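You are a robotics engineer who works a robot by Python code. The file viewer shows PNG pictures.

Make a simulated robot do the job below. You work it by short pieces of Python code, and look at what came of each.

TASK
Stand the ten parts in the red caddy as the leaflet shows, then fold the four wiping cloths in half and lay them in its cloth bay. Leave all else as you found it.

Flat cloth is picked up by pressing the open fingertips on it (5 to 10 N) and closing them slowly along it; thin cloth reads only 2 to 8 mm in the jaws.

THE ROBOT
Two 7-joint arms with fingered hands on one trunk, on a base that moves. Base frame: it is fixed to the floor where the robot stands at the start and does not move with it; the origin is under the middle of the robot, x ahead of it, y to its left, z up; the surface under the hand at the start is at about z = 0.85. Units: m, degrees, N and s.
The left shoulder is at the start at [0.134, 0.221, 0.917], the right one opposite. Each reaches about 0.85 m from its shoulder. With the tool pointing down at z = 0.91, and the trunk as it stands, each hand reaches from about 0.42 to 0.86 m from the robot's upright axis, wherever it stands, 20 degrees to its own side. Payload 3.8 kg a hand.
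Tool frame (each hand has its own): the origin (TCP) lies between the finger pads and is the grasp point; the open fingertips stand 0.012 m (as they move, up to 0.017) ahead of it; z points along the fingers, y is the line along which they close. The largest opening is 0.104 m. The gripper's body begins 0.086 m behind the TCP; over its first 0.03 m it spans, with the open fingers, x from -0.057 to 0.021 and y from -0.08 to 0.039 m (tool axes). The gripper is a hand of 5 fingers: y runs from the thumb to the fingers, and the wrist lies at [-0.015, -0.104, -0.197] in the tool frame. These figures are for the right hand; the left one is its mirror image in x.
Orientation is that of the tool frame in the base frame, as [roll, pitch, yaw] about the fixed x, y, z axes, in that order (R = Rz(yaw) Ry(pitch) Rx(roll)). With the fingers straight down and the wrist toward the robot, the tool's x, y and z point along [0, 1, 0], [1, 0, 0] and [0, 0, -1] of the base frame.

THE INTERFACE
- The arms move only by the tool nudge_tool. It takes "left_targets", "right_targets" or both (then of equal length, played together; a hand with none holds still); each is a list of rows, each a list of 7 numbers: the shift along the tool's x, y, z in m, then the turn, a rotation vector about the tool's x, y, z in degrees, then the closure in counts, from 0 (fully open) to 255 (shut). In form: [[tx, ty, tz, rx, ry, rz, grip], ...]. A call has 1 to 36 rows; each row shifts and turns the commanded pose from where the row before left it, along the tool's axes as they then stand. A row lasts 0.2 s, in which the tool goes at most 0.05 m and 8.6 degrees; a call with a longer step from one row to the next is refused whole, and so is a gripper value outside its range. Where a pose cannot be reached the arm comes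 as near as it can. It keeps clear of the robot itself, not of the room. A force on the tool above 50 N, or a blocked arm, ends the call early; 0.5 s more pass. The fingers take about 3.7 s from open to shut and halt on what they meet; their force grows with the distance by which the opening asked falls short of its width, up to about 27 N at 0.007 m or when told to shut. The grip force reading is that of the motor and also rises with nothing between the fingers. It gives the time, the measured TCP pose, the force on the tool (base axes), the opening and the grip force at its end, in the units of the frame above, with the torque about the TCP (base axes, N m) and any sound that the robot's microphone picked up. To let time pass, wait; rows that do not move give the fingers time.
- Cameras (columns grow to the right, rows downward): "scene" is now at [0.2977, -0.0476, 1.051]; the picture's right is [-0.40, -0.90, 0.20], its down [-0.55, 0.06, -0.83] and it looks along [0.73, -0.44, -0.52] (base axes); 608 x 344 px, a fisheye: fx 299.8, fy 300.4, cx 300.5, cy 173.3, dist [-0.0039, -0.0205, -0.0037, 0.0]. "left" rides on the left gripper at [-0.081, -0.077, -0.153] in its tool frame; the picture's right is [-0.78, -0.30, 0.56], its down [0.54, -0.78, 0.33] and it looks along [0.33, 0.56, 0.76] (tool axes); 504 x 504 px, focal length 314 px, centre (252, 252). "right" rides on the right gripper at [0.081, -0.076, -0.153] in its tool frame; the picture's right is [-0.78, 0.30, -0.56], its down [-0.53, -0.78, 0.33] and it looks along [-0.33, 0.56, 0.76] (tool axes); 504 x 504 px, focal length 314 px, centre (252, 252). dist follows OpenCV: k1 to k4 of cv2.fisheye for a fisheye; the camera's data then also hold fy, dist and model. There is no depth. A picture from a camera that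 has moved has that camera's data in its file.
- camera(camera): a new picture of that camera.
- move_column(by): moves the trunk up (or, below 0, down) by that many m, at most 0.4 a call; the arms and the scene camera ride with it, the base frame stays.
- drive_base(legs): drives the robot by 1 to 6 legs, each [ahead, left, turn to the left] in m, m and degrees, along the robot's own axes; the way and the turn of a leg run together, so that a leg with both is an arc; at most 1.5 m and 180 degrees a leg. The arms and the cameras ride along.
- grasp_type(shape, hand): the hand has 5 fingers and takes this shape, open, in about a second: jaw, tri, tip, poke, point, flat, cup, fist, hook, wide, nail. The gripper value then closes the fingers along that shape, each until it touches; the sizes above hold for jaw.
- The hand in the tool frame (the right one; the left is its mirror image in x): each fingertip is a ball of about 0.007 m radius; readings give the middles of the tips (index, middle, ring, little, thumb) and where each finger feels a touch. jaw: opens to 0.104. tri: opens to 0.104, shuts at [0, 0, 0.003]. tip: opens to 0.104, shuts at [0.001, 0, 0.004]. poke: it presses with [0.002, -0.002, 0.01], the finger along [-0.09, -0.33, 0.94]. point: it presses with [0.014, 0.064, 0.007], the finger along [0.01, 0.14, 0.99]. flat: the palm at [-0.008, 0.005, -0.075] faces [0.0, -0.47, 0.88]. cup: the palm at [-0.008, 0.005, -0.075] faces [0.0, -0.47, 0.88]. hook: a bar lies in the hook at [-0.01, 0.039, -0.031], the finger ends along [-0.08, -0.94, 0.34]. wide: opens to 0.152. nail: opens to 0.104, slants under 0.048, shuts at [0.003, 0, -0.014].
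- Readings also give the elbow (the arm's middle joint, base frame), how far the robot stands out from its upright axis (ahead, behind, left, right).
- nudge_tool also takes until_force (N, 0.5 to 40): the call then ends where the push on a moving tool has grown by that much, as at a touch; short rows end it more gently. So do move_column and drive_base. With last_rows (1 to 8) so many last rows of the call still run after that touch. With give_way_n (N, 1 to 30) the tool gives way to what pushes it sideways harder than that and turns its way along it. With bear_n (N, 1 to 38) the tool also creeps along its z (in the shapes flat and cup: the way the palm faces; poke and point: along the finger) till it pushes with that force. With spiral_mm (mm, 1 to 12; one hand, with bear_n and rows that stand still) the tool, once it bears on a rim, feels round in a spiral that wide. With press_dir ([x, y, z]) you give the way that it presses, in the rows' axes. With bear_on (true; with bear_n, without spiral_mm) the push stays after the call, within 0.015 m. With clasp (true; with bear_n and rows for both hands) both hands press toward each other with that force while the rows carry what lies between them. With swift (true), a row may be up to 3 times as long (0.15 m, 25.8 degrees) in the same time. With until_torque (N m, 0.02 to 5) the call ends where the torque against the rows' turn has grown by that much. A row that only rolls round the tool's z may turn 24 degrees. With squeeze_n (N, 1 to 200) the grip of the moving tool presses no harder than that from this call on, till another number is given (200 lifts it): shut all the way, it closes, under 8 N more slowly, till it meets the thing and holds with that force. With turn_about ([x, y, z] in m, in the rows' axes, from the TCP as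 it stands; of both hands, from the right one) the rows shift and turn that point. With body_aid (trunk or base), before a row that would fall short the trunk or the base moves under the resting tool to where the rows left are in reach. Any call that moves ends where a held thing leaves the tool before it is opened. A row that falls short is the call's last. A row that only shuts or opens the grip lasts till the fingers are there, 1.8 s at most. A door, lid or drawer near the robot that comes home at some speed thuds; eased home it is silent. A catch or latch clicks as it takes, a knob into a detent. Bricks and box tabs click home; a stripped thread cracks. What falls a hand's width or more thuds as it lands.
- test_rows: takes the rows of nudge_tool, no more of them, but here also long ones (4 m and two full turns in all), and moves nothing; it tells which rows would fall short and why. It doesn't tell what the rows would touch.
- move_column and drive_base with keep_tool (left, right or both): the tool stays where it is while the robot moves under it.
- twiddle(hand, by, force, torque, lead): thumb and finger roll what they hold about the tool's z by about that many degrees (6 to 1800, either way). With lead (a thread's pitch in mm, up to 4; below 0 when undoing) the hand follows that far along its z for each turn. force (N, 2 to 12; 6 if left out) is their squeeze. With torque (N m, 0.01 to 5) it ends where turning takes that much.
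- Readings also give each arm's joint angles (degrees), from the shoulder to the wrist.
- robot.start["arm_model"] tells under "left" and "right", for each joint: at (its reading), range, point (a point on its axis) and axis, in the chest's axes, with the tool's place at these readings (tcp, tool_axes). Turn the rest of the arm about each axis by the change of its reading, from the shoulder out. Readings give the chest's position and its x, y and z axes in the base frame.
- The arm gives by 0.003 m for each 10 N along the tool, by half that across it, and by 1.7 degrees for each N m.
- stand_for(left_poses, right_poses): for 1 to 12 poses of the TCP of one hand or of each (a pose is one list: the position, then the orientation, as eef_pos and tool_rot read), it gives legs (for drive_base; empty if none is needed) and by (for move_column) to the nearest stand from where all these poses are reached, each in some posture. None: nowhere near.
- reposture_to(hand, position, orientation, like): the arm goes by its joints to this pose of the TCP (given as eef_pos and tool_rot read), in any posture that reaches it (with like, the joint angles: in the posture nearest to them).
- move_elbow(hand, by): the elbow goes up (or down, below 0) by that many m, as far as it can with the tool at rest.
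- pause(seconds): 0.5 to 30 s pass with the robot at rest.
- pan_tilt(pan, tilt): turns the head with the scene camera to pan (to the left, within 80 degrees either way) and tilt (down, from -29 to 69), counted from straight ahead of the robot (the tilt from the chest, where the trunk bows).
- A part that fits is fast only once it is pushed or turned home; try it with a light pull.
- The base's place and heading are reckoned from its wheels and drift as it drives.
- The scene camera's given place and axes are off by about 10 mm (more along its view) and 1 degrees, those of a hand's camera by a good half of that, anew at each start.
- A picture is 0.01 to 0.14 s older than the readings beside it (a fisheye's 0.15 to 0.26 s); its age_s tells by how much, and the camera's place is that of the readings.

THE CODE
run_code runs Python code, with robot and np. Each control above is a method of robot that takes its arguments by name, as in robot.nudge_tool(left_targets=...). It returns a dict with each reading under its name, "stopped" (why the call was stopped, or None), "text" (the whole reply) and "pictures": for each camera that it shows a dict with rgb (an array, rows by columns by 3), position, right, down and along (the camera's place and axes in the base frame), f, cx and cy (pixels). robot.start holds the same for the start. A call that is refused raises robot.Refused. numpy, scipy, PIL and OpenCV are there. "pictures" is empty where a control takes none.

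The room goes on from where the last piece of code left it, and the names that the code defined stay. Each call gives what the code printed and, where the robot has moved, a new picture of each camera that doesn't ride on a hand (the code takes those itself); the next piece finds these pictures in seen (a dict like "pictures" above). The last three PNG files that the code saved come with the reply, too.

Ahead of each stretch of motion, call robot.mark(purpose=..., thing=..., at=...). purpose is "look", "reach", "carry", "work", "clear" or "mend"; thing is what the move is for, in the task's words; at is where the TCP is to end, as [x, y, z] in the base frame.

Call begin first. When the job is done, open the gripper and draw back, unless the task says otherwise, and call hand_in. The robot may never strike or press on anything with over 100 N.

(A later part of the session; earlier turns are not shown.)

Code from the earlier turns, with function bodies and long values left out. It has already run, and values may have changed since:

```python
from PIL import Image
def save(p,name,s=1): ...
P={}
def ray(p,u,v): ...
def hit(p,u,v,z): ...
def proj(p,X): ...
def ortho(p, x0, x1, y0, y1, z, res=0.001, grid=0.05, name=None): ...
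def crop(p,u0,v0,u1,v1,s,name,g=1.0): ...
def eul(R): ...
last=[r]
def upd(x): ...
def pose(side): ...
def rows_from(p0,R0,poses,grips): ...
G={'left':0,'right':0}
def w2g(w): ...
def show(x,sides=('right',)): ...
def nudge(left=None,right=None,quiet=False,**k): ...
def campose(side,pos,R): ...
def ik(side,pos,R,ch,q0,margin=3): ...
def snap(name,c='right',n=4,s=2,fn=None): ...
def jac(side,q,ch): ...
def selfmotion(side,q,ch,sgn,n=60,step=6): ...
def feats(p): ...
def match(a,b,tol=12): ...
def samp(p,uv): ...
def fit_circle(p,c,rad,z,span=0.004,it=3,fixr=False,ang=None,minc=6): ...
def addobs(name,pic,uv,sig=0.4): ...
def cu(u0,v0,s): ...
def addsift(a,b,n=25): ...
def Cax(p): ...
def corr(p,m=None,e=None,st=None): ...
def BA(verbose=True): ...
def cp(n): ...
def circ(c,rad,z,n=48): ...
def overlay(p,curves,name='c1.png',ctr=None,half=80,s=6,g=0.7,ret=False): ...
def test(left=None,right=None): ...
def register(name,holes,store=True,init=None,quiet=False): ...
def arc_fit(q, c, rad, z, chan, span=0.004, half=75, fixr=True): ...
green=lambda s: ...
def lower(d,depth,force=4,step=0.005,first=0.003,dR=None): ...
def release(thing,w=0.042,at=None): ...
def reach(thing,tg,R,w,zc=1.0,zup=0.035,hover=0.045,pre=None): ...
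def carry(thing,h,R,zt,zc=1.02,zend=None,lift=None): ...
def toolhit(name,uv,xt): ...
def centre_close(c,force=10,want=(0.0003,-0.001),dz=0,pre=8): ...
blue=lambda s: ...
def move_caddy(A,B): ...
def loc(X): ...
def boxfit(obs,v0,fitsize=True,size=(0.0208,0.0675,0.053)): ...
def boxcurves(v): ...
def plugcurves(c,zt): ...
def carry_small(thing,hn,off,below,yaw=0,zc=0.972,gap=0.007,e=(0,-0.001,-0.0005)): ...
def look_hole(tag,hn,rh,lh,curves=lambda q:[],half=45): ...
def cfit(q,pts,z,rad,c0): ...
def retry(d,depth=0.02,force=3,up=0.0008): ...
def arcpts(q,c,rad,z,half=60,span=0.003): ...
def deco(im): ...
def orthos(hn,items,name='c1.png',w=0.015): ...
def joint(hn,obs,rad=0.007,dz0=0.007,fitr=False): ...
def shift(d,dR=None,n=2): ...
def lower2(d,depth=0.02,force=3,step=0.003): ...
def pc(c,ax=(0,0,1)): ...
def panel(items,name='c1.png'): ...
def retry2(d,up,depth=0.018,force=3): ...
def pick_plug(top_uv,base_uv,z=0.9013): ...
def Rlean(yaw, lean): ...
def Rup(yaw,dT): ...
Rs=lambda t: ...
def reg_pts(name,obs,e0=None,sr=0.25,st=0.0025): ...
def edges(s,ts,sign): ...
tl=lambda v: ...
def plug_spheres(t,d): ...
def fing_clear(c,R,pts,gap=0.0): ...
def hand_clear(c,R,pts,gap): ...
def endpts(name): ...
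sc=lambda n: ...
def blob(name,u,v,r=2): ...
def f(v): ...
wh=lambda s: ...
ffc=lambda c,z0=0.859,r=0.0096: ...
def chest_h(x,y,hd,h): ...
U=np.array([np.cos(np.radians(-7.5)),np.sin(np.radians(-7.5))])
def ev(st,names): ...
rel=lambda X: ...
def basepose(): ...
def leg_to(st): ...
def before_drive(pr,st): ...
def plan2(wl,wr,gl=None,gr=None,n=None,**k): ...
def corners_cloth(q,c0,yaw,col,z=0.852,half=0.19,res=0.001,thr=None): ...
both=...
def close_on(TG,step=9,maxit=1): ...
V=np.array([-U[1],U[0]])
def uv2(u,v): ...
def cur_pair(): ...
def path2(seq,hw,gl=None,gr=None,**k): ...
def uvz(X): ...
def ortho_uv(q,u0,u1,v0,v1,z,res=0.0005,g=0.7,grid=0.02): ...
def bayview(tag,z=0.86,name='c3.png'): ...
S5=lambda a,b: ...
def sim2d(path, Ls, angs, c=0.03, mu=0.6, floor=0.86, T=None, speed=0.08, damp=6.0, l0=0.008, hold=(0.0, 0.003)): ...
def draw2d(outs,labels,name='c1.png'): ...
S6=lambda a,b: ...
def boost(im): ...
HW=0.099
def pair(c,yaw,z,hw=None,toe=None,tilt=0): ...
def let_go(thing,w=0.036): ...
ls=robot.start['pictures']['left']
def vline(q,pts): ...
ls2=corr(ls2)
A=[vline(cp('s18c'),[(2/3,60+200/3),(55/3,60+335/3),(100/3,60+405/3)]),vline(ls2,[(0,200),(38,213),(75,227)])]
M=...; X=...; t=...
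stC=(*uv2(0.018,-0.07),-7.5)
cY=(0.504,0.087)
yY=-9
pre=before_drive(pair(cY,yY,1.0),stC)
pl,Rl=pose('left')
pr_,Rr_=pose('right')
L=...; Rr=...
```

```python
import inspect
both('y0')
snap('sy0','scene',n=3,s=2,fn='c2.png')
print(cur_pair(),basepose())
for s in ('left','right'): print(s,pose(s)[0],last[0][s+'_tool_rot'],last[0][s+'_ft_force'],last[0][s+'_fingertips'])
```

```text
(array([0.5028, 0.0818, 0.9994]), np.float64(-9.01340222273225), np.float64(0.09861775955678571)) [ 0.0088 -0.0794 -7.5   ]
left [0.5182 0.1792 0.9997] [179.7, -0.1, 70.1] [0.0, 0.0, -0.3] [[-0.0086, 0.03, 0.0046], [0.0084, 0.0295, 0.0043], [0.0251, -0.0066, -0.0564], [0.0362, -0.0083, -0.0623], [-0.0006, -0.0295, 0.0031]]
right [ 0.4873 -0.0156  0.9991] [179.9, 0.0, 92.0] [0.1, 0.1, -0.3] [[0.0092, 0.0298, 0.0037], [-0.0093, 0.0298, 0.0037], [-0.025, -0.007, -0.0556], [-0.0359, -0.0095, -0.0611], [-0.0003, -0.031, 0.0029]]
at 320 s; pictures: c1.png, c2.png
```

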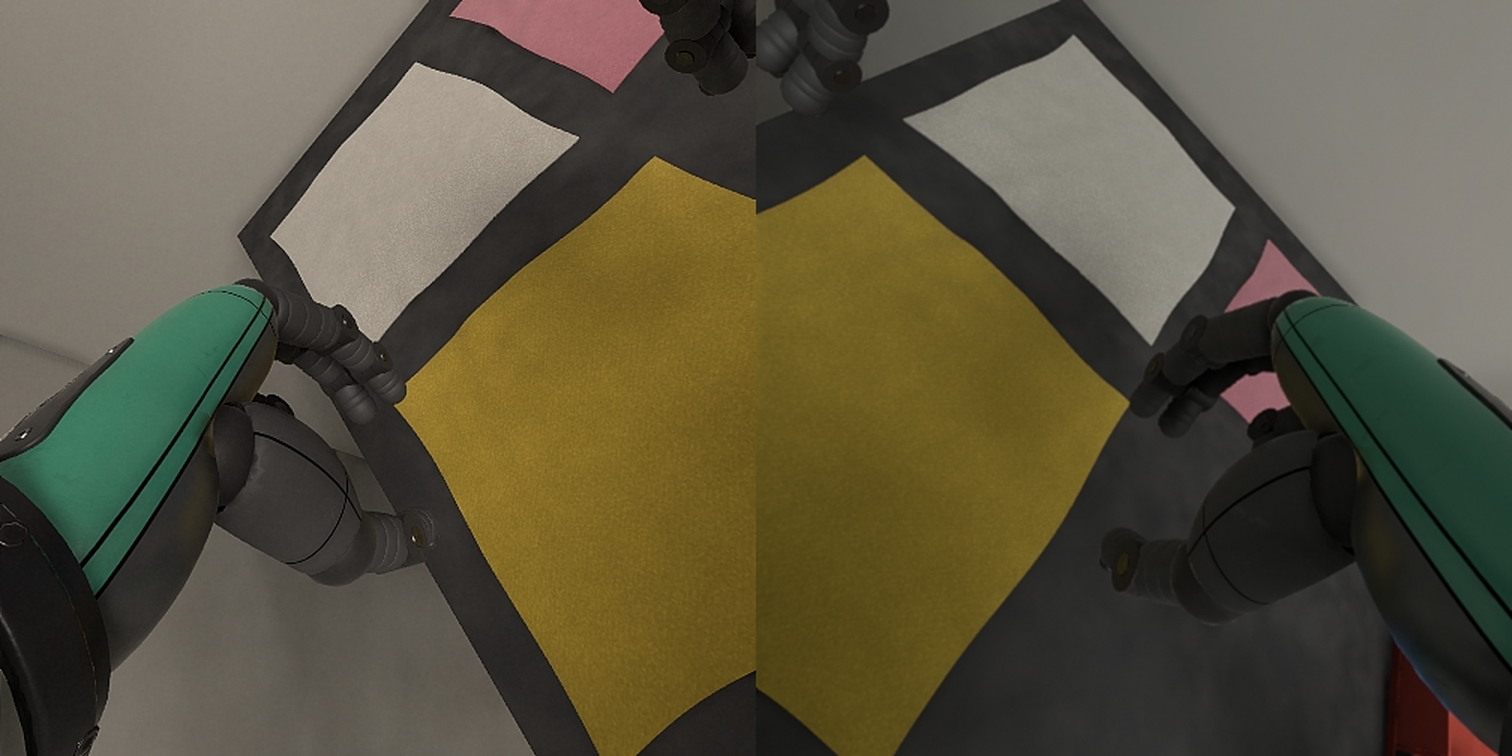

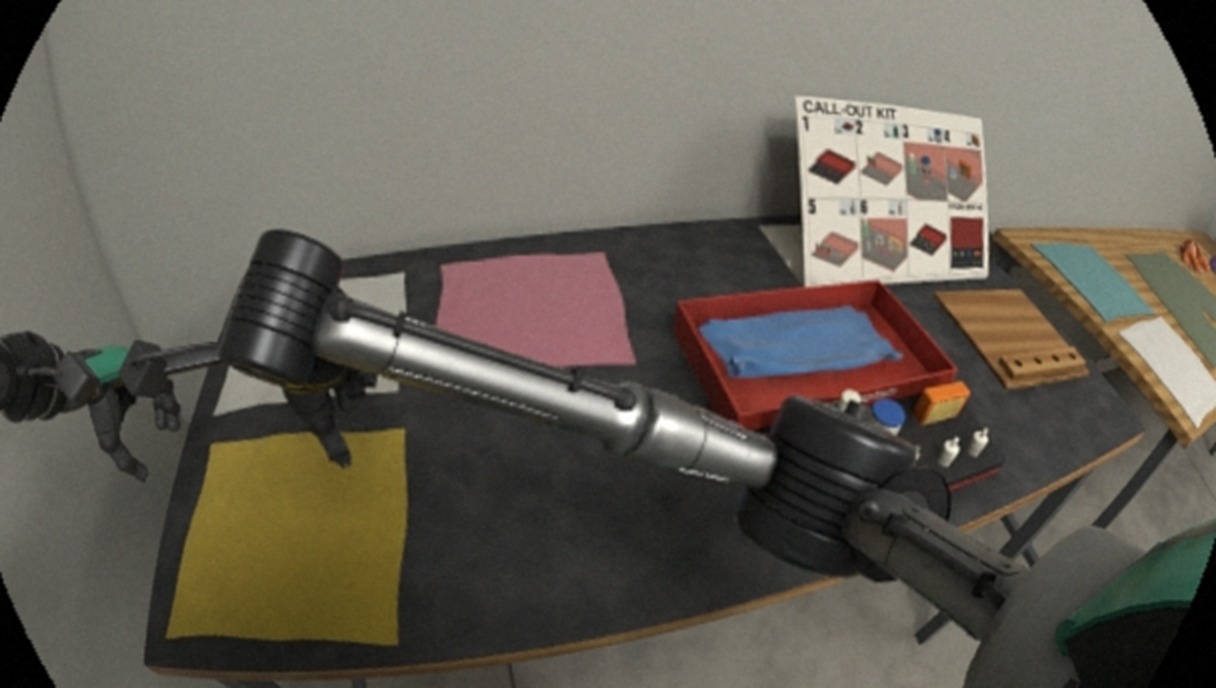

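```python
cy_=np.array([0.504,0.087]); yy_=-10.2
L,R=path2([(cy_,yy_,0.93,0),(cy_,yy_,0.874,0)],HW,gl=w2g(0.05),gr=w2g(0.05),vmax=0.022)
print(len(L)); ok=test(L,R)
if ok:
    robot.mark(purpose='reach',thing='yellow wiping cloth',at=pair(cy_,yy_,0.862)['right'][0].tolist())
    x=nudge(L,R); both('y1'); print(x['left_stands out'] if 'left_stands out' in x else x.get('stands out'))
```

```text
9
TEST: every row is in reach
t 322.1 stopped: None
left [0.5219, 0.1837, 0.8741] [180.0, 0.0, 69.1] F [0.1, 0.1, -0.3] T [-0.02, 0.01, 0.0] w 0.049 gf 0.1 q [13.1, 70.0, -22.0, 111.5, 55.8, -50.3, 18.6]
right [0.4867, -0.0115, 0.8746] [-180.0, 0.2, 90.8] F [0.1, -0.3, 0.0] T [0.04, 0.01, 0.01] w 0.049 gf 0.0 q [54.2, 3.7, -72.3, 89.8, 15.0, -85.7, 65.2]
  left joints allow a turn about the tool's z of : [180.0, -90.0]
  right joints allow a turn about the tool's z of : [50.0, -130.0]
[0.54, 0.33, 0.57, 0.34]
at 322 s; pictures: scene, c1.png
```

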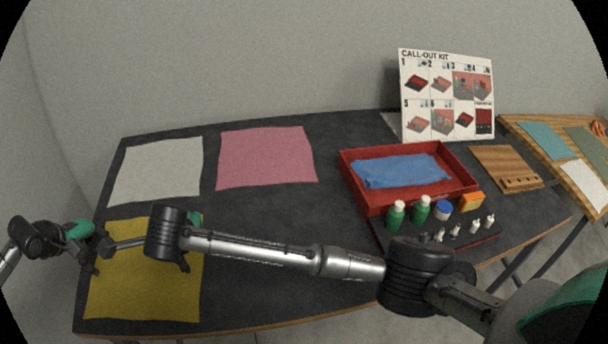

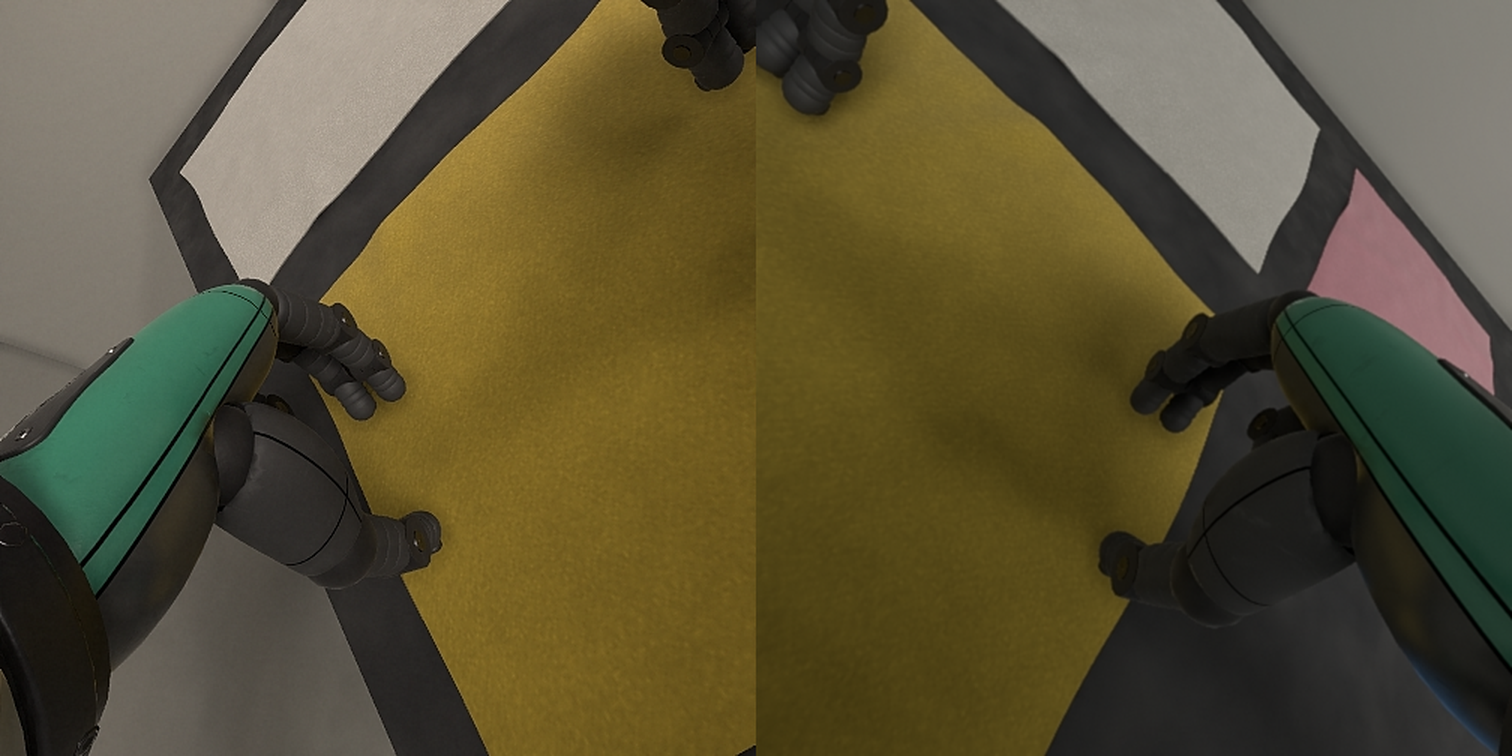

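```python
def press_down(zl,zr,uf=7,n=5):
    rw={}
    for s,z in (('left',zl),('right',zr)):
        p0,R0=pose(s); fr=np.array([0.35,0.6,0.78,0.9,1.0]) if n==5 else np.linspace(0,1,n+1)[1:]
        rw[s]=[[0,0,float((p0[2]-z)*d),0,0,0,G[s]] for d in np.diff(np.r_[0,fr])]
    x=nudge(rw['left'],rw['right'],until_force=uf)
    for s in ('left','right'):
        print(s,{k:v for k,v in x.items() if k.startswith(s) and ('touch' in k or 'feel' in k or 'fingertips' in k)})
    return x
x=press_down(0.862,0.860,uf=8)
```

```text
t 323.3 stopped: None
left [0.5219, 0.1835, 0.8646] [179.8, -0.1, 69.1] F [-0.5, 0.6, 3.3] T [-0.11, -0.08, -0.02] w 0.049 gf 0.0 q [12.6, 69.1, -22.6, 110.5, 54.6, -49.1, 18.4]
right [0.486, -0.0117, 0.8614] [179.8, 0.1, 90.8] F [0.3, -0.6, 3.4] T [-0.02, -0.03, -0.01] w 0.0493 gf 0.2 q [53.2, 3.7, -73.0, 88.7, 13.9, -84.0, 65.6]
  left joints allow a turn about the tool's z of : [180.0, -90.0]
  right joints allow a turn about the tool's z of : [50.0, -130.0]
left {'left_fingertips': [[-0.009, 0.0307, 0.0039], [0.0079, 0.0328, 0.0044], [0.0251, -0.0066, -0.0564], [0.0362, -0.0083, -0.0623], [0.0001, -0.0332, 0.0029]]}
right {'right_fingertips': [[0.009, 0.0327, 0.0042], [-0.0091, 0.0314, 0.0042], [-0.025, -0.007, -0.0556], [-0.0359, -0.0095, -0.0611], [-0.0006, -0.0318, 0.0022]]}
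at 323 s; pictures: scene
```

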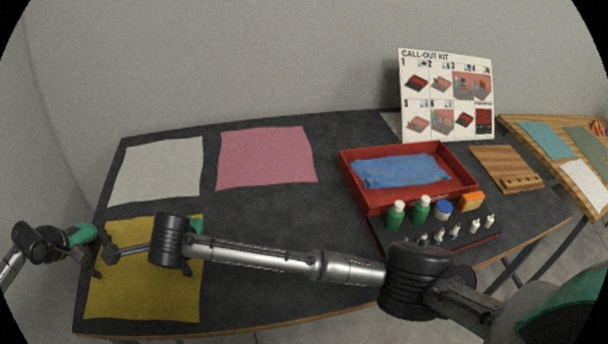

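```python
x=nudge([[0,0,0.002,0.4,0,0,G['left']],[0,0,0,0,0,0,G['left']]][:1] if False else [[0,0,0.002,-0.4,0,0,G['left']]],[[0,0,0.002,-0.2,0,0,G['right']]])
print([l for l in x['text'].split('\n') if 'touch' in l or 'feel' in l])
```

```text
t 324.0 stopped: None
left [0.5211, 0.1834, 0.8641] [179.5, -0.2, 68.5] F [-0.3, -0.1, 6.3] T [-0.04, 0.01, -0.03] w 0.0501 gf 0.1 q [12.3, 69.3, -22.6, 110.5, 54.9, -48.5, 17.7]
right [0.4859, -0.0117, 0.8616] [179.9, 0.0, 90.8] F [0.6, -0.8, 7.5] T [-0.02, 0.21, 0.01] w 0.0493 gf 0.0 q [53.2, 3.7, -72.9, 88.6, 14.0, -83.9, 65.5]
  left joints allow a turn about the tool's z of : [180.0, -150.0]
  right joints allow a turn about the tool's z of : [50.0, -130.0]
[]
at 324 s; pictures: scene
```

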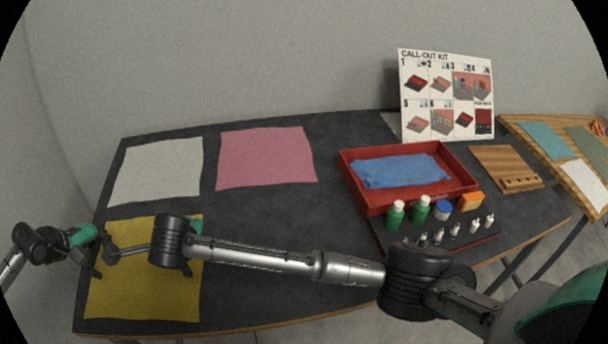

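```python
z6=[0,0,0,0,0,0]
x=nudge([[0,0,0.0004,0,0,0,G['left']]]+[z6+[255]]*3,[[0,0,0.0002,0.35,0,0,G['right']]]+[z6+[255]]*3)
print(x['text'])
both('y2')
```

```text
t 326.9 stopped: stopped in row 4 (left hand): the held thing left the tool; the commanded pose is now the measured one
left [0.5226, 0.1826, 0.8647] [179.2, -0.3, 68.6] F [2.1, -0.4, 4.2] T [0.01, -0.11, -0.01] w 0.0008 gf 0.0 q [12.3, 69.2, -22.5, 110.6, 54.5, -48.3, 18.0]
right [0.4869, -0.013, 0.862] [180.0, -0.3, 90.8] F [0.4, -0.6, 5.9] T [-0.01, 0.01, 0.0] w 0.0 gf 0.0 q [53.1, 4.0, -72.6, 88.8, 14.2, -83.8, 65.3]
  left_mean force : [2.2, -0.86, 3.05]
  right_mean force : [0.21, -1.37, 4.3]
  left joints allow a turn about the tool's z of : [180.0, -150.0]
  right joints allow a turn about the tool's z of : [50.0, -130.0]
  stopped in row 4 (left hand) : the held thing left the tool; the commanded pose is now the measured one
clock: 326.9
left_eef_pos: [0.5226, 0.1826, 0.8647]
left_tool_rot: [179.2, -0.3, 68.6]
left_ft_force: [2.1, -0.4, 4.2]
left_mean force: [2.2, -0.86, 3.05]
left_torque: [0.01, -0.11, -0.01]
left_gripper_width: 0.0008
left_gripper_force: 0.0
left_shape: tri
left_fingertips: [[-0.0097, 0.0126, 0.0042], [0.0078, 0.0088, 0.0051], [0.0254, -0.0073, -0.0547], [0.0362, -0.0083, -0.0623], [-0.0006, -0.0063, 0.0037]]
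left_joint angles: [12.3, 69.2, -22.5, 110.6, 54.5, -48.3, 18.0]
left_elbow: [0.145, 0.3989, 1.102]
right_eef_pos: [0.4869, -0.013, 0.862]
right_tool_rot: [180.0, -0.3, 90.8]
right_ft_force: [0.4, -0.6, 5.9]
right_mean force: [0.21, -1.37, 4.3]
right_torque: [-0.01, 0.01, 0.0]
right_gripper_width: 0.0
right_gripper_force: 0.0
right_shape: tri
right_fingertips: [[0.0093, 0.0055, 0.003], [-0.0095, 0.0098, 0.0044], [-0.0245, -0.0071, -0.0555], [-0.036, -0.008, -0.0612], [0.0012, -0.0058, 0.0031]]
right_joint angles: [53.1, 4.0, -72.6, 88.8, 14.2, -83.8, 65.3]
right_elbow: [0.2362, -0.3219, 1.0241]
left joints allow a turn about the tool's z of: [180.0, -150.0]
right joints allow a turn about the tool's z of: [50.0, -130.0]
trunk travel left (down, up): [-0.286, 0.171]
robot x, y, heading: [0.0088, -0.0794, -7.5]
stands out: [0.53, 0.33, 0.56, 0.34]
chest position: [-0.0006, -0.0765, 1.2146]
chest axes: [[0.9885, -0.1297, -0.0775], [0.1302, 0.9915, 0.0004], [0.0768, -0.0105, 0.997]]
head pan, tilt: [-12.1, 36.0]
stopped in row 4 (left hand): the held thing left the tool; the commanded pose is now the measured one
at 327 s; pictures: scene, c1.png
```

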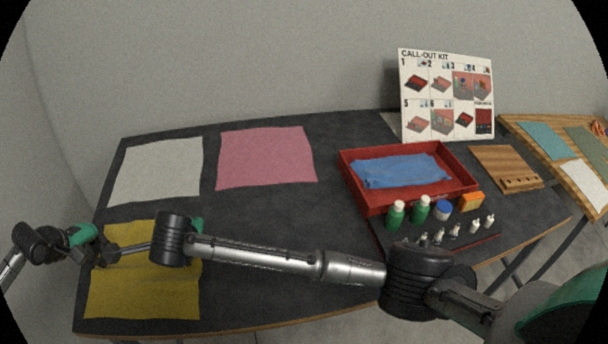

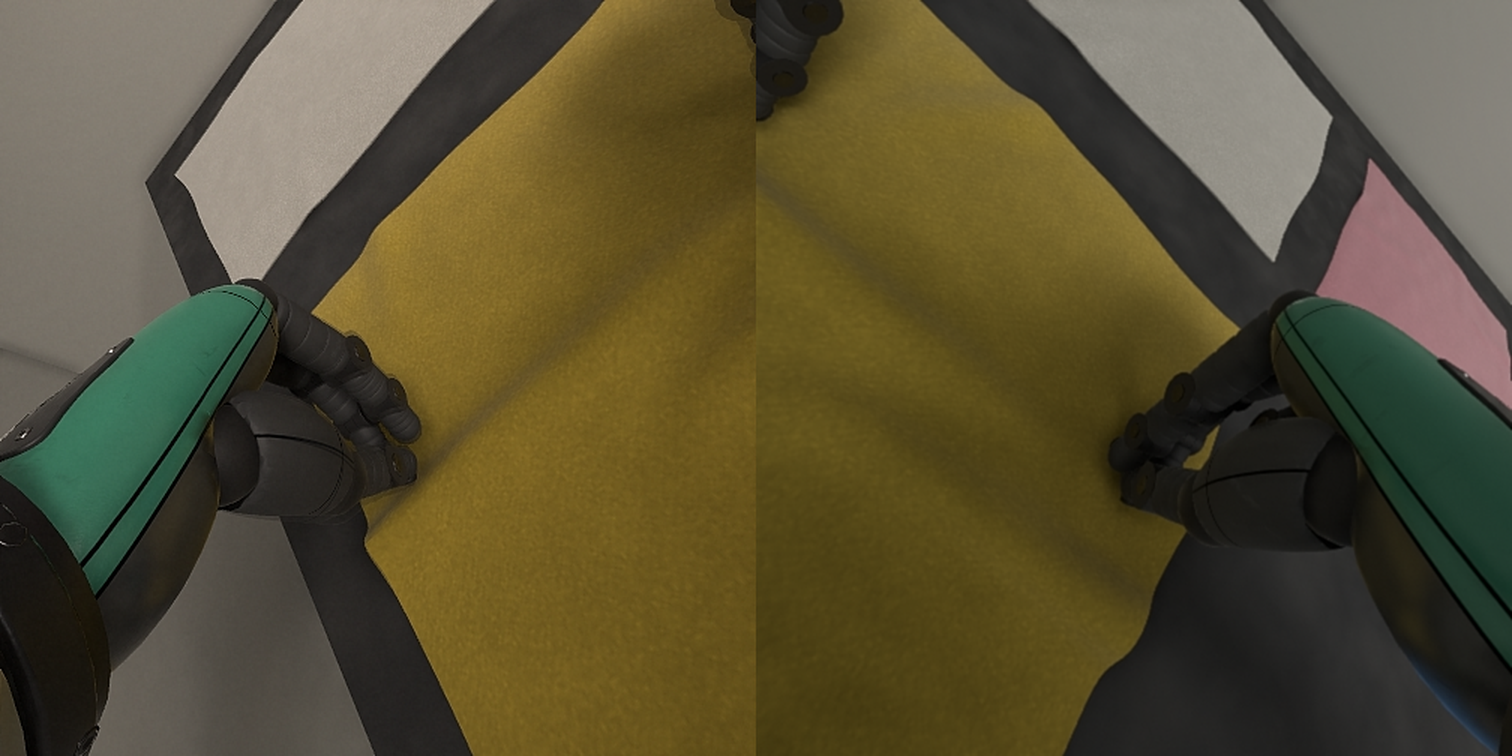

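```python
both('y2')
a=Image.fromarray(P['ly2']['rgb'][200:400,170:370]).resize((700,700),Image.LANCZOS)
b=Image.fromarray(P['ry2']['rgb'][220:420,160:360]).resize((700,700),Image.LANCZOS)
im=np.hstack([np.array(a),np.array(b)]).astype(float); im=(np.clip(im/170,0,1)**0.75*255).astype(np.uint8)
Image.fromarray(im).save('c2.png')
snap('sy2','scene',n=4,s=0)
Image.fromarray(P['sy2']['rgb'][190:340,50:250]).resize((1200,900),Image.LANCZOS).save('c3.png')
x=last[0]
```

```text
at 327 s; pictures: c1.png, c2.png, c3.png
```

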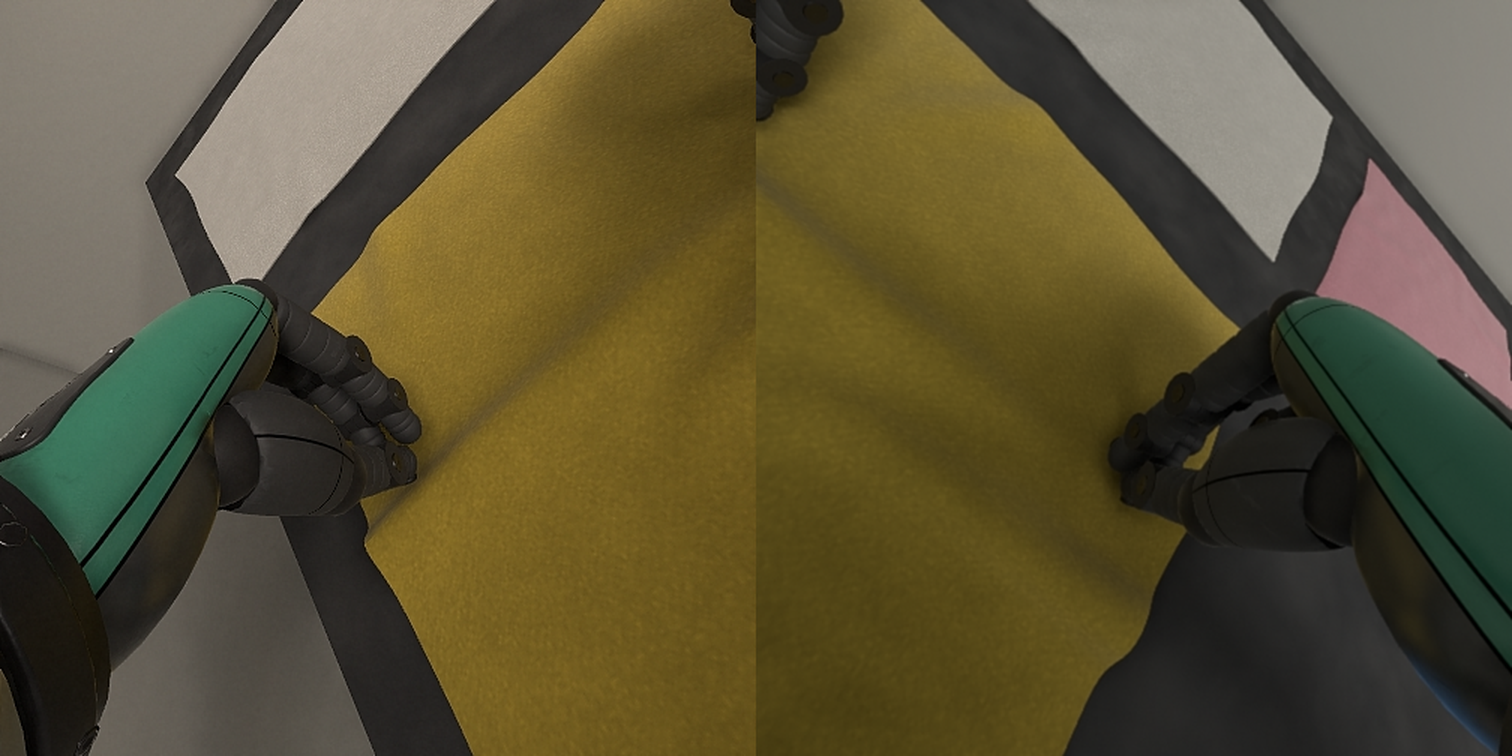

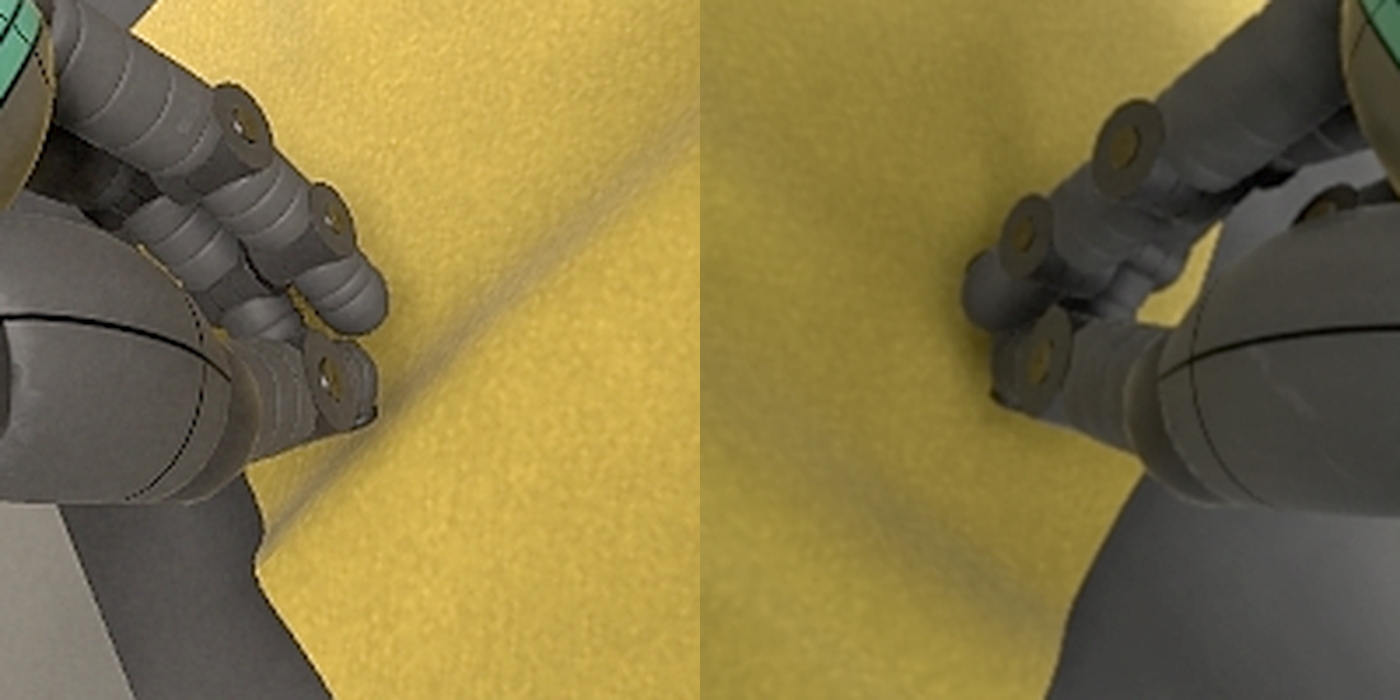

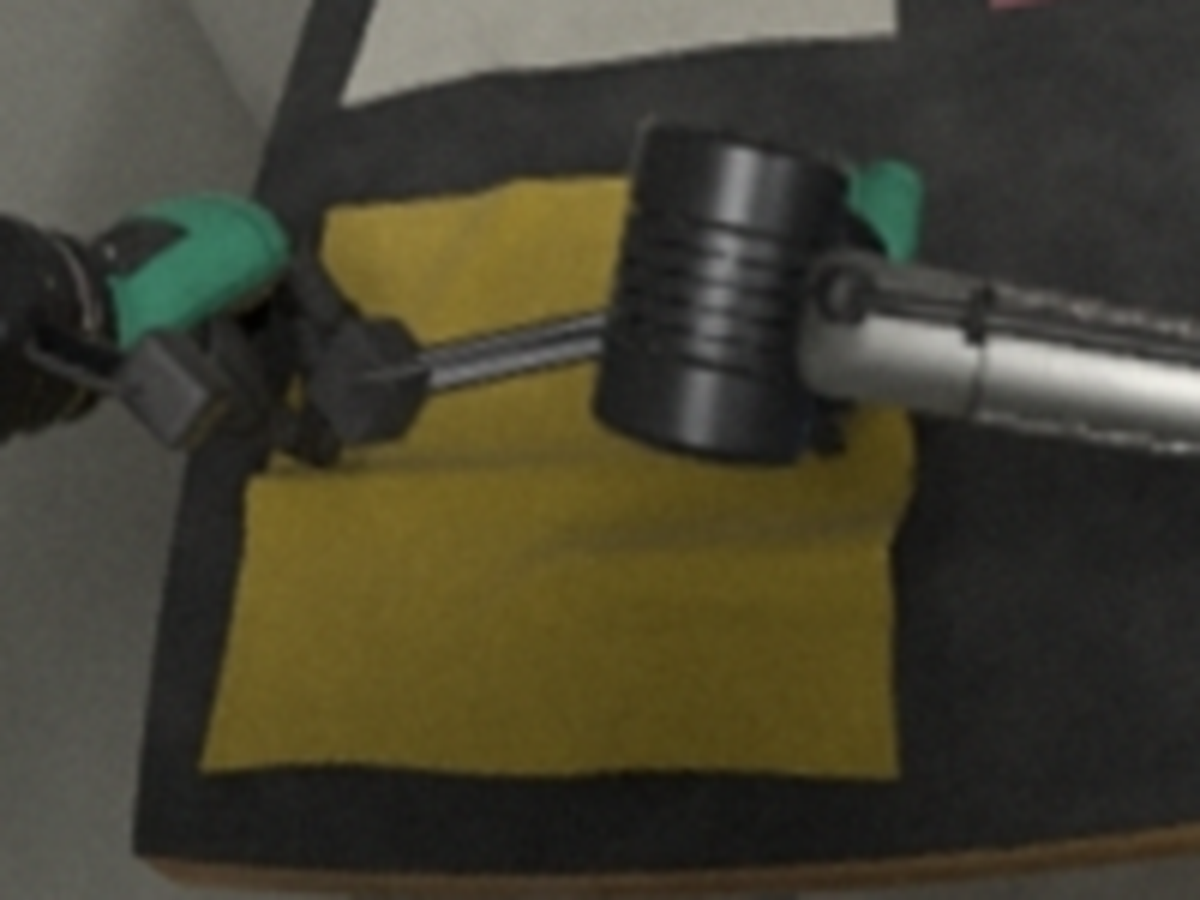

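```python
def yv(tag,c0,half=0.19,z=0.852,cams='lrs',res=0.0008):
    ims=[]
    for c in cams:
        q=cp(c+tag); im=ortho(q,c0[0]-half,c0[0]+half,c0[1]-half,c0[1]+half,z,res=res,grid=0.05).astype(float)
        ims.append((np.clip(im/190,0,1)**0.8*255).astype(np.uint8))
    return np.hstack(ims)
Image.fromarray(np.vstack([yv('y0',cy_),yv('y2',cy_)])).save('c1.png')
for t in ('y0','y2'):
    print(t,corners_cloth(cp('s'+t),cy_,-10,'yel')[0])
```

```text
y0 {'BL': array([0.66 , 0.196]), 'BR': array([ 0.611, -0.061]), 'FL': array([0.397, 0.244]), 'FR': array([ 0.352, -0.014])}
y2 {'BL': array([0.529, 0.215]), 'BR': array([ 0.489, -0.044]), 'FL': array([0.399, 0.242]), 'FR': array([ 0.356, -0.015])}
at 327 s; pictures: c1.png
```

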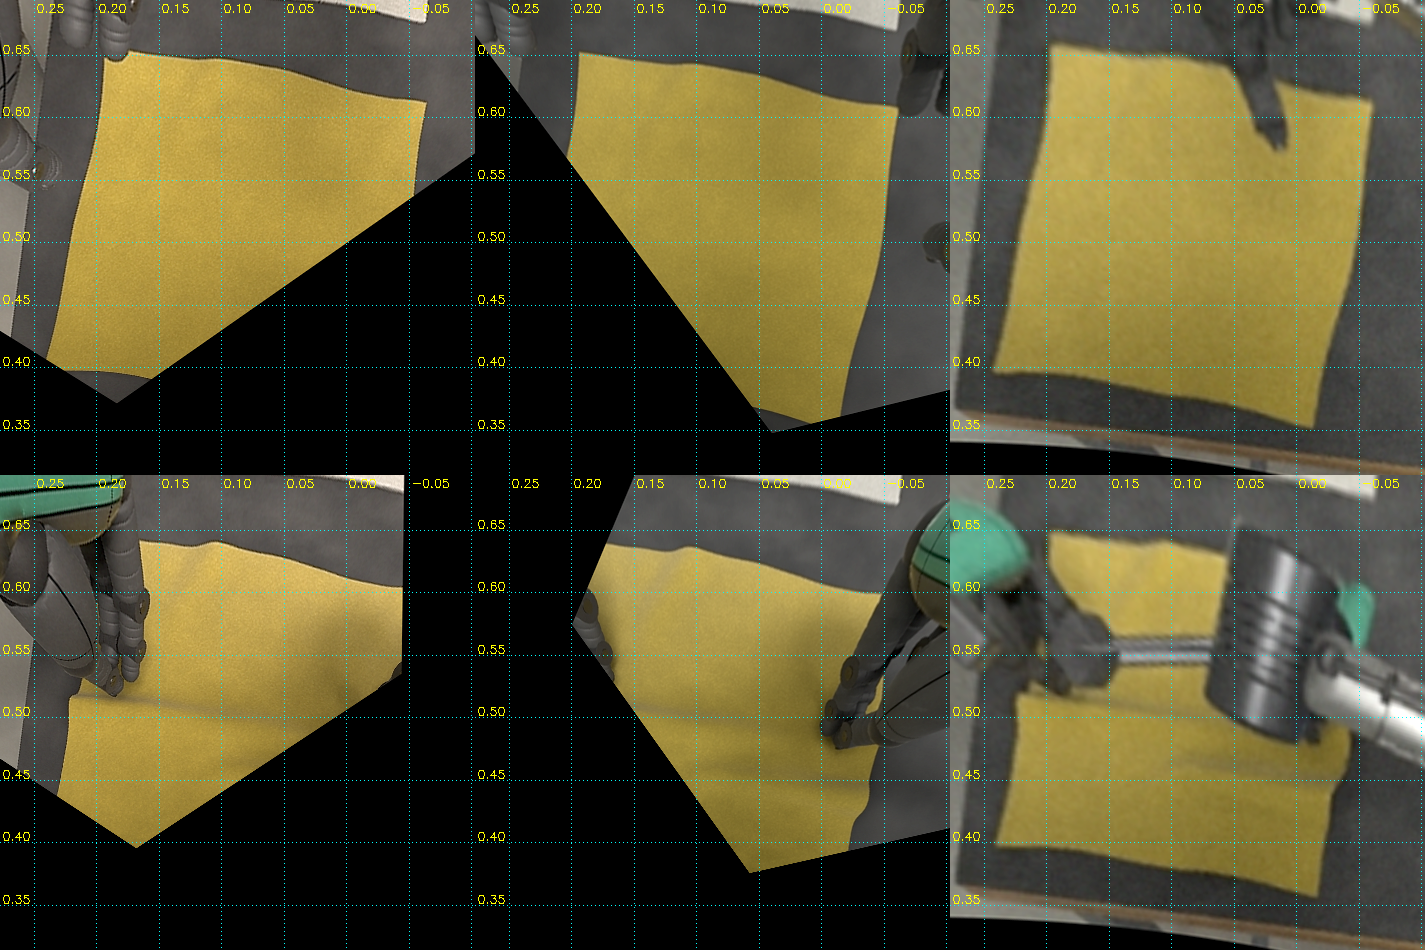

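```python
cy2=cy_+np.array([-0.006,0.001]); pr=pair(cy2,yy_,0.875,tilt=0.4)
robot.mark(purpose='mend',thing='yellow wiping cloth',at=pair(cy2,yy_,0.862)['right'][0].tolist())
g70=w2g(0.072); rw={}
for s in ('left','right'):
    p0,R0=pose(s); p1,R1=pr[s]
    rw[s]=rows_from(p0,R0,[(p0+[0,0,0.005],R0),(p1,R1)],[g70,g70])+[z6+[g70]]*2
x=nudge(rw['left'],rw['right'])
both('y3')
for s in ('left','right'): print(x[s+'_fingertips'])
```

```text
t 328.5 stopped: None
left [0.5148, 0.1861, 0.8722] [179.9, 0.4, 68.6] F [0.2, 0.4, -0.2] T [-0.07, 0.01, -0.03] w 0.0717 gf 0.1 q [10.8, 72.0, -21.2, 112.3, 57.1, -48.2, 18.6]
right [0.48, -0.0084, 0.872] [179.7, 0.0, 90.8] F [-0.1, -0.1, -0.3] T [0.02, -0.04, -0.01] w 0.0692 gf 0.0 q [53.2, 3.7, -72.6, 90.8, 13.9, -86.0, 65.7]
  left_mean force : [-0.05, 0.34, -0.09]
  right_mean force : [0.03, -0.11, -0.12]
  left joints allow a turn about the tool's z of : [180.0, -90.0]
  right joints allow a turn about the tool's z of : [50.0, -130.0]
[[-0.0082, 0.0435, 0.0034], [0.0075, 0.042, 0.004], [0.0254, -0.0073, -0.0547], [0.0362, -0.0083, -0.0623], [-0.0001, -0.0451, 0.0027]]
[[0.0085, 0.0425, 0.0037], [-0.0082, 0.0432, 0.0035], [-0.0245, -0.0071, -0.0555], [-0.036, -0.008, -0.0612], [-0.0001, -0.0434, 0.0028]]
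at 329 s; pictures: scene, c1.png
```

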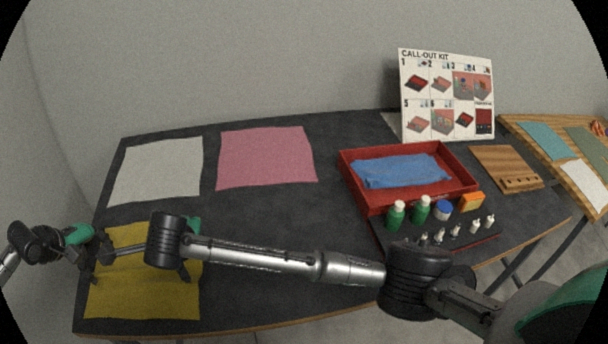

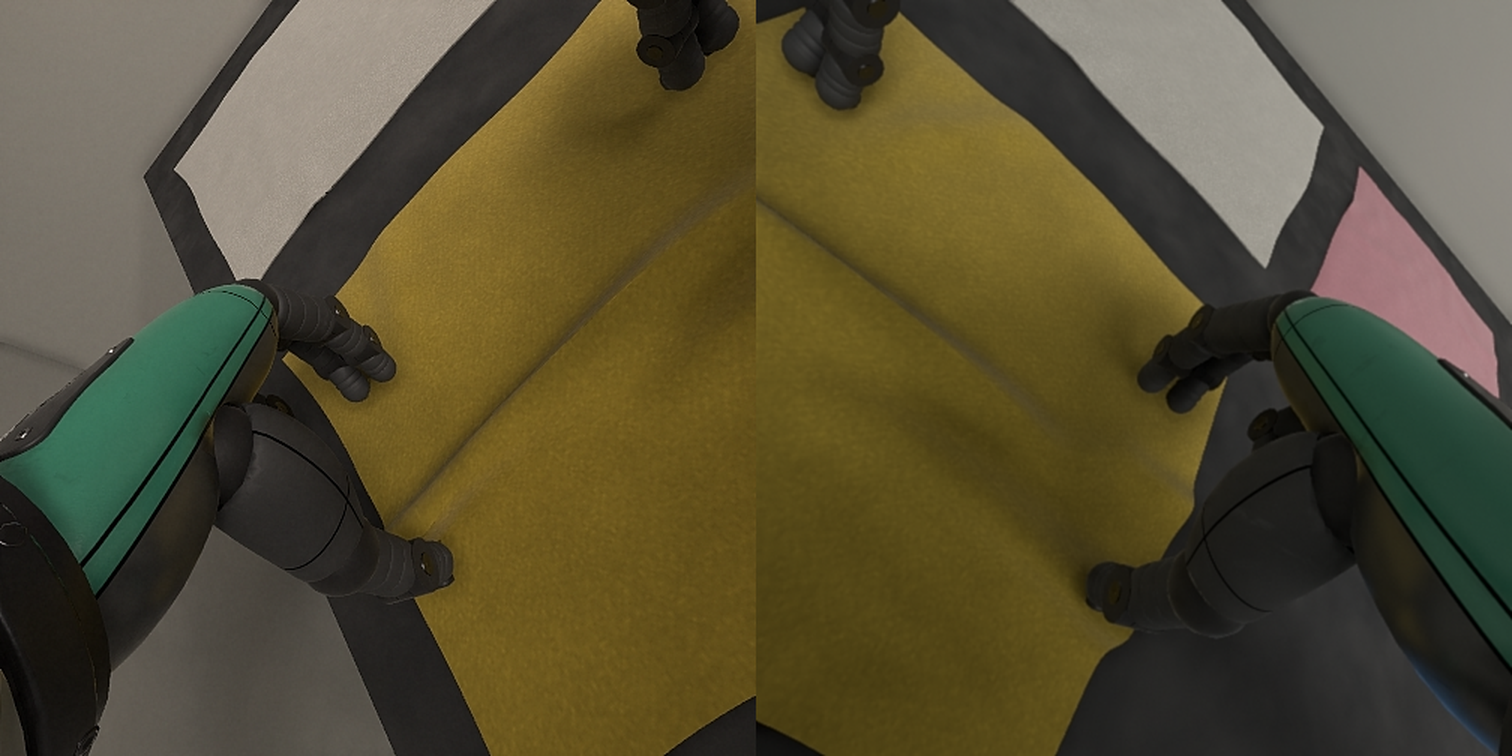

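```python
x=press_down(0.861,0.8588,uf=12)
```

```text
t 330.1 stopped: None
left [0.5154, 0.1854, 0.864] [179.5, 0.3, 68.5] F [-0.9, -0.1, 5.4] T [-0.05, -0.23, 0.01] w 0.0717 gf 0.2 q [10.4, 71.1, -21.8, 111.5, 55.8, -47.1, 18.4]
right [0.4804, -0.0086, 0.8612] [179.6, -0.1, 90.9] F [0.0, -0.2, 3.5] T [-0.01, 0.04, 0.0] w 0.0694 gf 0.1 q [52.5, 3.6, -73.1, 89.5, 13.0, -84.4, 66.0]
  left joints allow a turn about the tool's z of : [180.0, -90.0]
  right joints allow a turn about the tool's z of : [50.0, -130.0]
left {'left_fingertips': [[-0.0082, 0.0435, 0.0034], [0.0095, 0.0423, 0.0029], [0.0254, -0.0073, -0.0547], [0.0362, -0.0083, -0.0623], [0.0002, -0.0435, 0.0034]]}
right {'right_fingertips': [[0.0085, 0.0425, 0.0037], [-0.0082, 0.0432, 0.0035], [-0.0245, -0.0071, -0.0555], [-0.036, -0.008, -0.0612], [-0.0001, -0.0434, 0.0028]]}
at 330 s; pictures: scene
```

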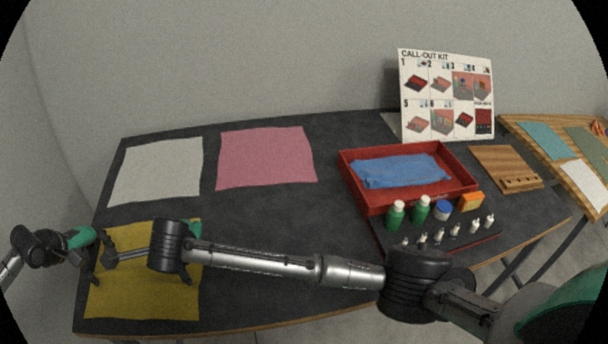

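```python
x=nudge([[0,0,0.001,-0.45,0,0,G['left']],[0,0,0.001,-0.45,0,0,G['left']]],[[0,0,0.0014,0,0,0,G['right']]]*2)
for s in ('left','right'): print(x[s+'_fingertips'])
```

```text
t 331.0 stopped: None
left [0.5152, 0.1855, 0.8641] [178.9, 0.1, 68.6] F [-2.2, -0.2, 7.7] T [0.0, -0.09, 0.01] w 0.0714 gf 0.1 q [9.9, 71.3, -21.6, 111.7, 55.3, -46.3, 18.8]
right [0.48, -0.0077, 0.8615] [179.6, -0.2, 90.9] F [1.0, 0.2, 8.2] T [-0.01, 0.15, 0.03] w 0.0742 gf 5.6 q [52.4, 3.5, -73.0, 89.4, 13.1, -84.4, 65.9]
  left joints allow a turn about the tool's z of : [180.0, -150.0]
  right joints allow a turn about the tool's z of : [50.0, -130.0]
[[-0.0082, 0.0435, 0.0034], [0.0087, 0.0418, 0.004], [0.0254, -0.0073, -0.0547], [0.0362, -0.0083, -0.0623], [0.0002, -0.0435, 0.0034]]
[[0.0085, 0.0425, 0.0037], [-0.0087, 0.0432, 0.0039], [-0.0245, -0.0071, -0.0555], [-0.036, -0.008, -0.0612], [-0.0012, -0.0435, 0.0042]]
at 331 s; pictures: scene
```

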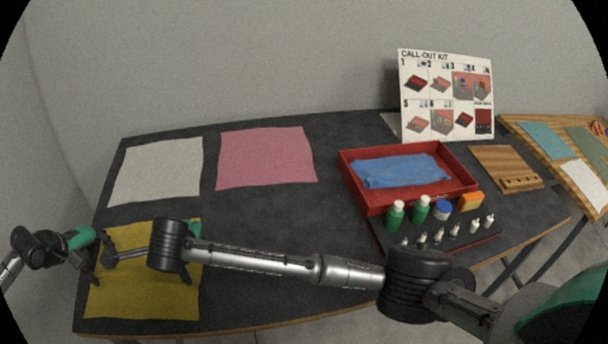

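```python
x=nudge([[0,0,0.0008,-0.45,0,0,G['left']]]+[z6+[255]]*3,[[0,0,0.0006,0.1,0,0,G['right']]]+[z6+[255]]*3)
for s in ('left','right'): print(x[s+'_fingertips'])
both('y4')
```

```text
t 334.5 stopped: None
left [0.5143, 0.1832, 0.8628] [178.2, 0.4, 68.9] F [-1.1, -1.6, 6.7] T [-0.1, 0.01, -0.05] w 0.0078 gf 27.2 q [8.8, 71.5, -21.3, 112.0, 54.6, -45.0, 19.9]
right [0.4796, -0.0076, 0.8628] [179.0, -0.5, 91.0] F [-0.4, 1.4, 9.9] T [0.12, -0.07, 0.04] w 0.0017 gf 26.9 q [52.3, 3.7, -73.2, 89.8, 12.6, -84.1, 66.2]
  left_mean force : [-1.67, -0.29, 5.76]
  right_mean force : [0.25, -0.18, 9.67]
  left joints allow a turn about the tool's z of : [180.0, -100.0]
  right joints allow a turn about the tool's z of : [50.0, -130.0]
[[-0.0049, 0.0033, 0.0019], [0.0092, -0.0013, -0.0004], [0.0249, -0.0067, -0.0632], [0.036, -0.0074, -0.0689], [-0.0009, -0.0115, 0.0]]
[[0.0062, 0.0127, 0.0061], [-0.0103, -0.0066, -0.0048], [-0.0252, -0.0044, -0.0656], [-0.0371, -0.0059, -0.0697], [0.0081, 0.0005, -0.0015]]
at 335 s; pictures: scene, c1.png
```

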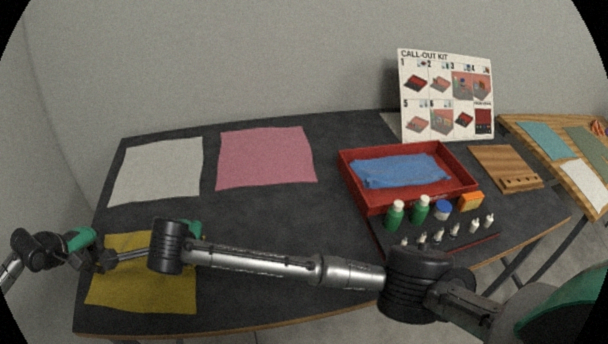

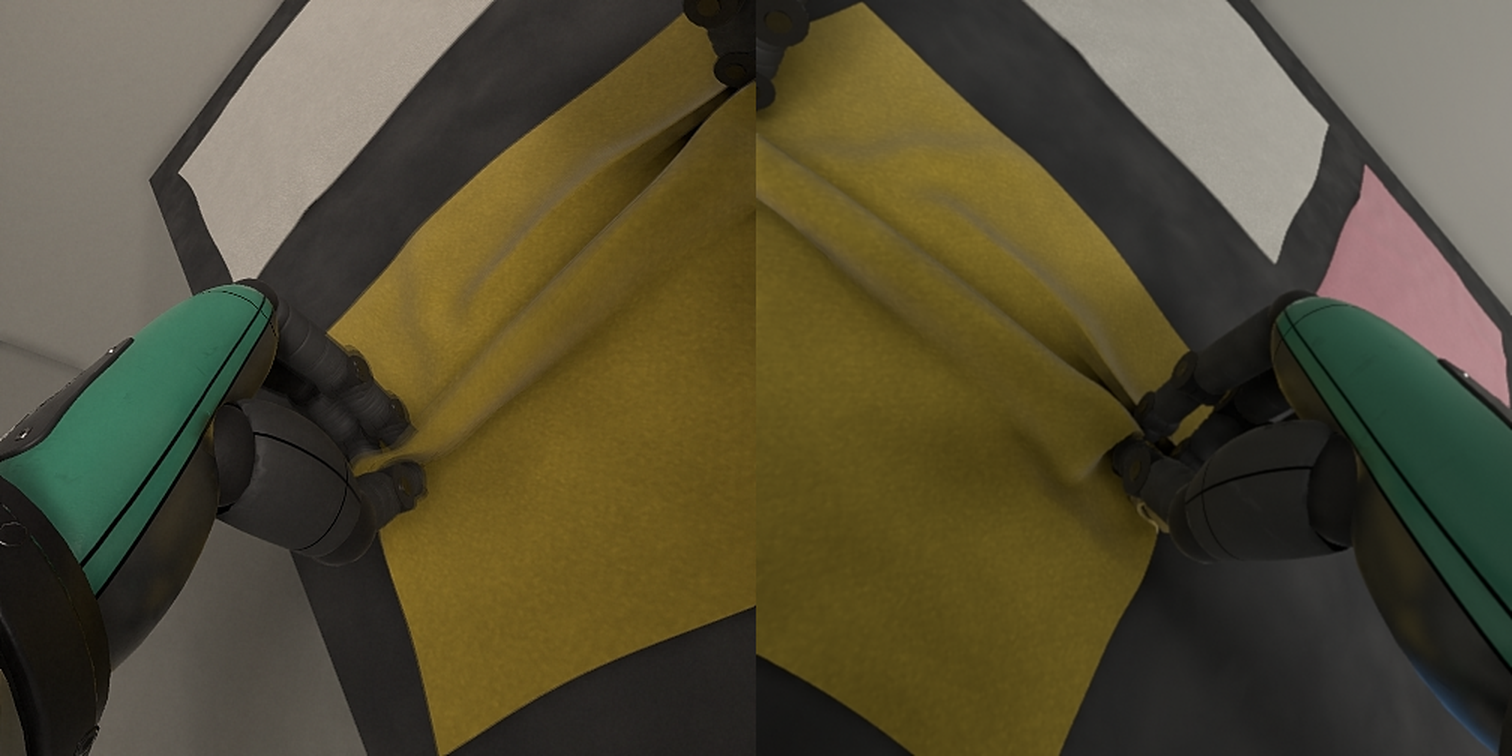

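```python
snap('sy4','scene',n=3,s=0)
robot.mark(purpose='work',thing='yellow wiping cloth',at=(pose('right')[0]+[0,0,0.19]).tolist())
dz=[0.003,0.004,0.005,0.006,0.007,0.008,0.008,0.008]
rw={}
for s in ('left','right'):
    p0,R0=pose(s); rw[s]=rows_from(p0,R0,[(p0+[0,0,z],R0) for z in np.cumsum(dz)],[255]*len(dz))
x=nudge(rw['left'],rw['right'])
for s in ('left','right'): print(x[s+'_fingertips'])
both('y5'); snap('sy5','scene',n=3,s=0)
Image.fromarray(np.vstack([yv('y4',cy_),yv('y5',cy_)])).save('c2.png')
```

```text
t 337.2 stopped: None
left [0.5157, 0.1859, 0.9077] [178.5, 0.3, 68.9] F [0.1, -0.2, -0.3] T [0.01, -0.01, 0.01] w 0.0 gf 27.0 q [10.2, 76.5, -17.8, 115.7, 60.2, -48.5, 20.9]
right [0.4805, -0.0082, 0.9049] [179.8, -0.1, 90.8] F [0.1, 0.0, -0.4] T [0.01, -0.01, -0.02] w 0.0 gf 27.2 q [54.8, 2.9, -69.9, 93.1, 15.3, -90.1, 64.0]
  left joints allow a turn about the tool's z of : [180.0, -150.0]
  right joints allow a turn about the tool's z of : [70.0, -140.0]
[[-0.0091, 0.0019, 0.0036], [0.0091, -0.0065, 0.0016], [0.025, -0.0037, -0.0662], [0.038, -0.005, -0.0708], [-0.0038, -0.013, 0.0018]]
[[0.0113, 0.0127, 0.0058], [-0.0098, -0.009, -0.0047], [-0.0252, -0.0044, -0.0656], [-0.0371, -0.0059, -0.0697], [0.0104, 0.0015, -0.0009]]
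at 337 s; pictures: scene, c1.png, c2.png
```

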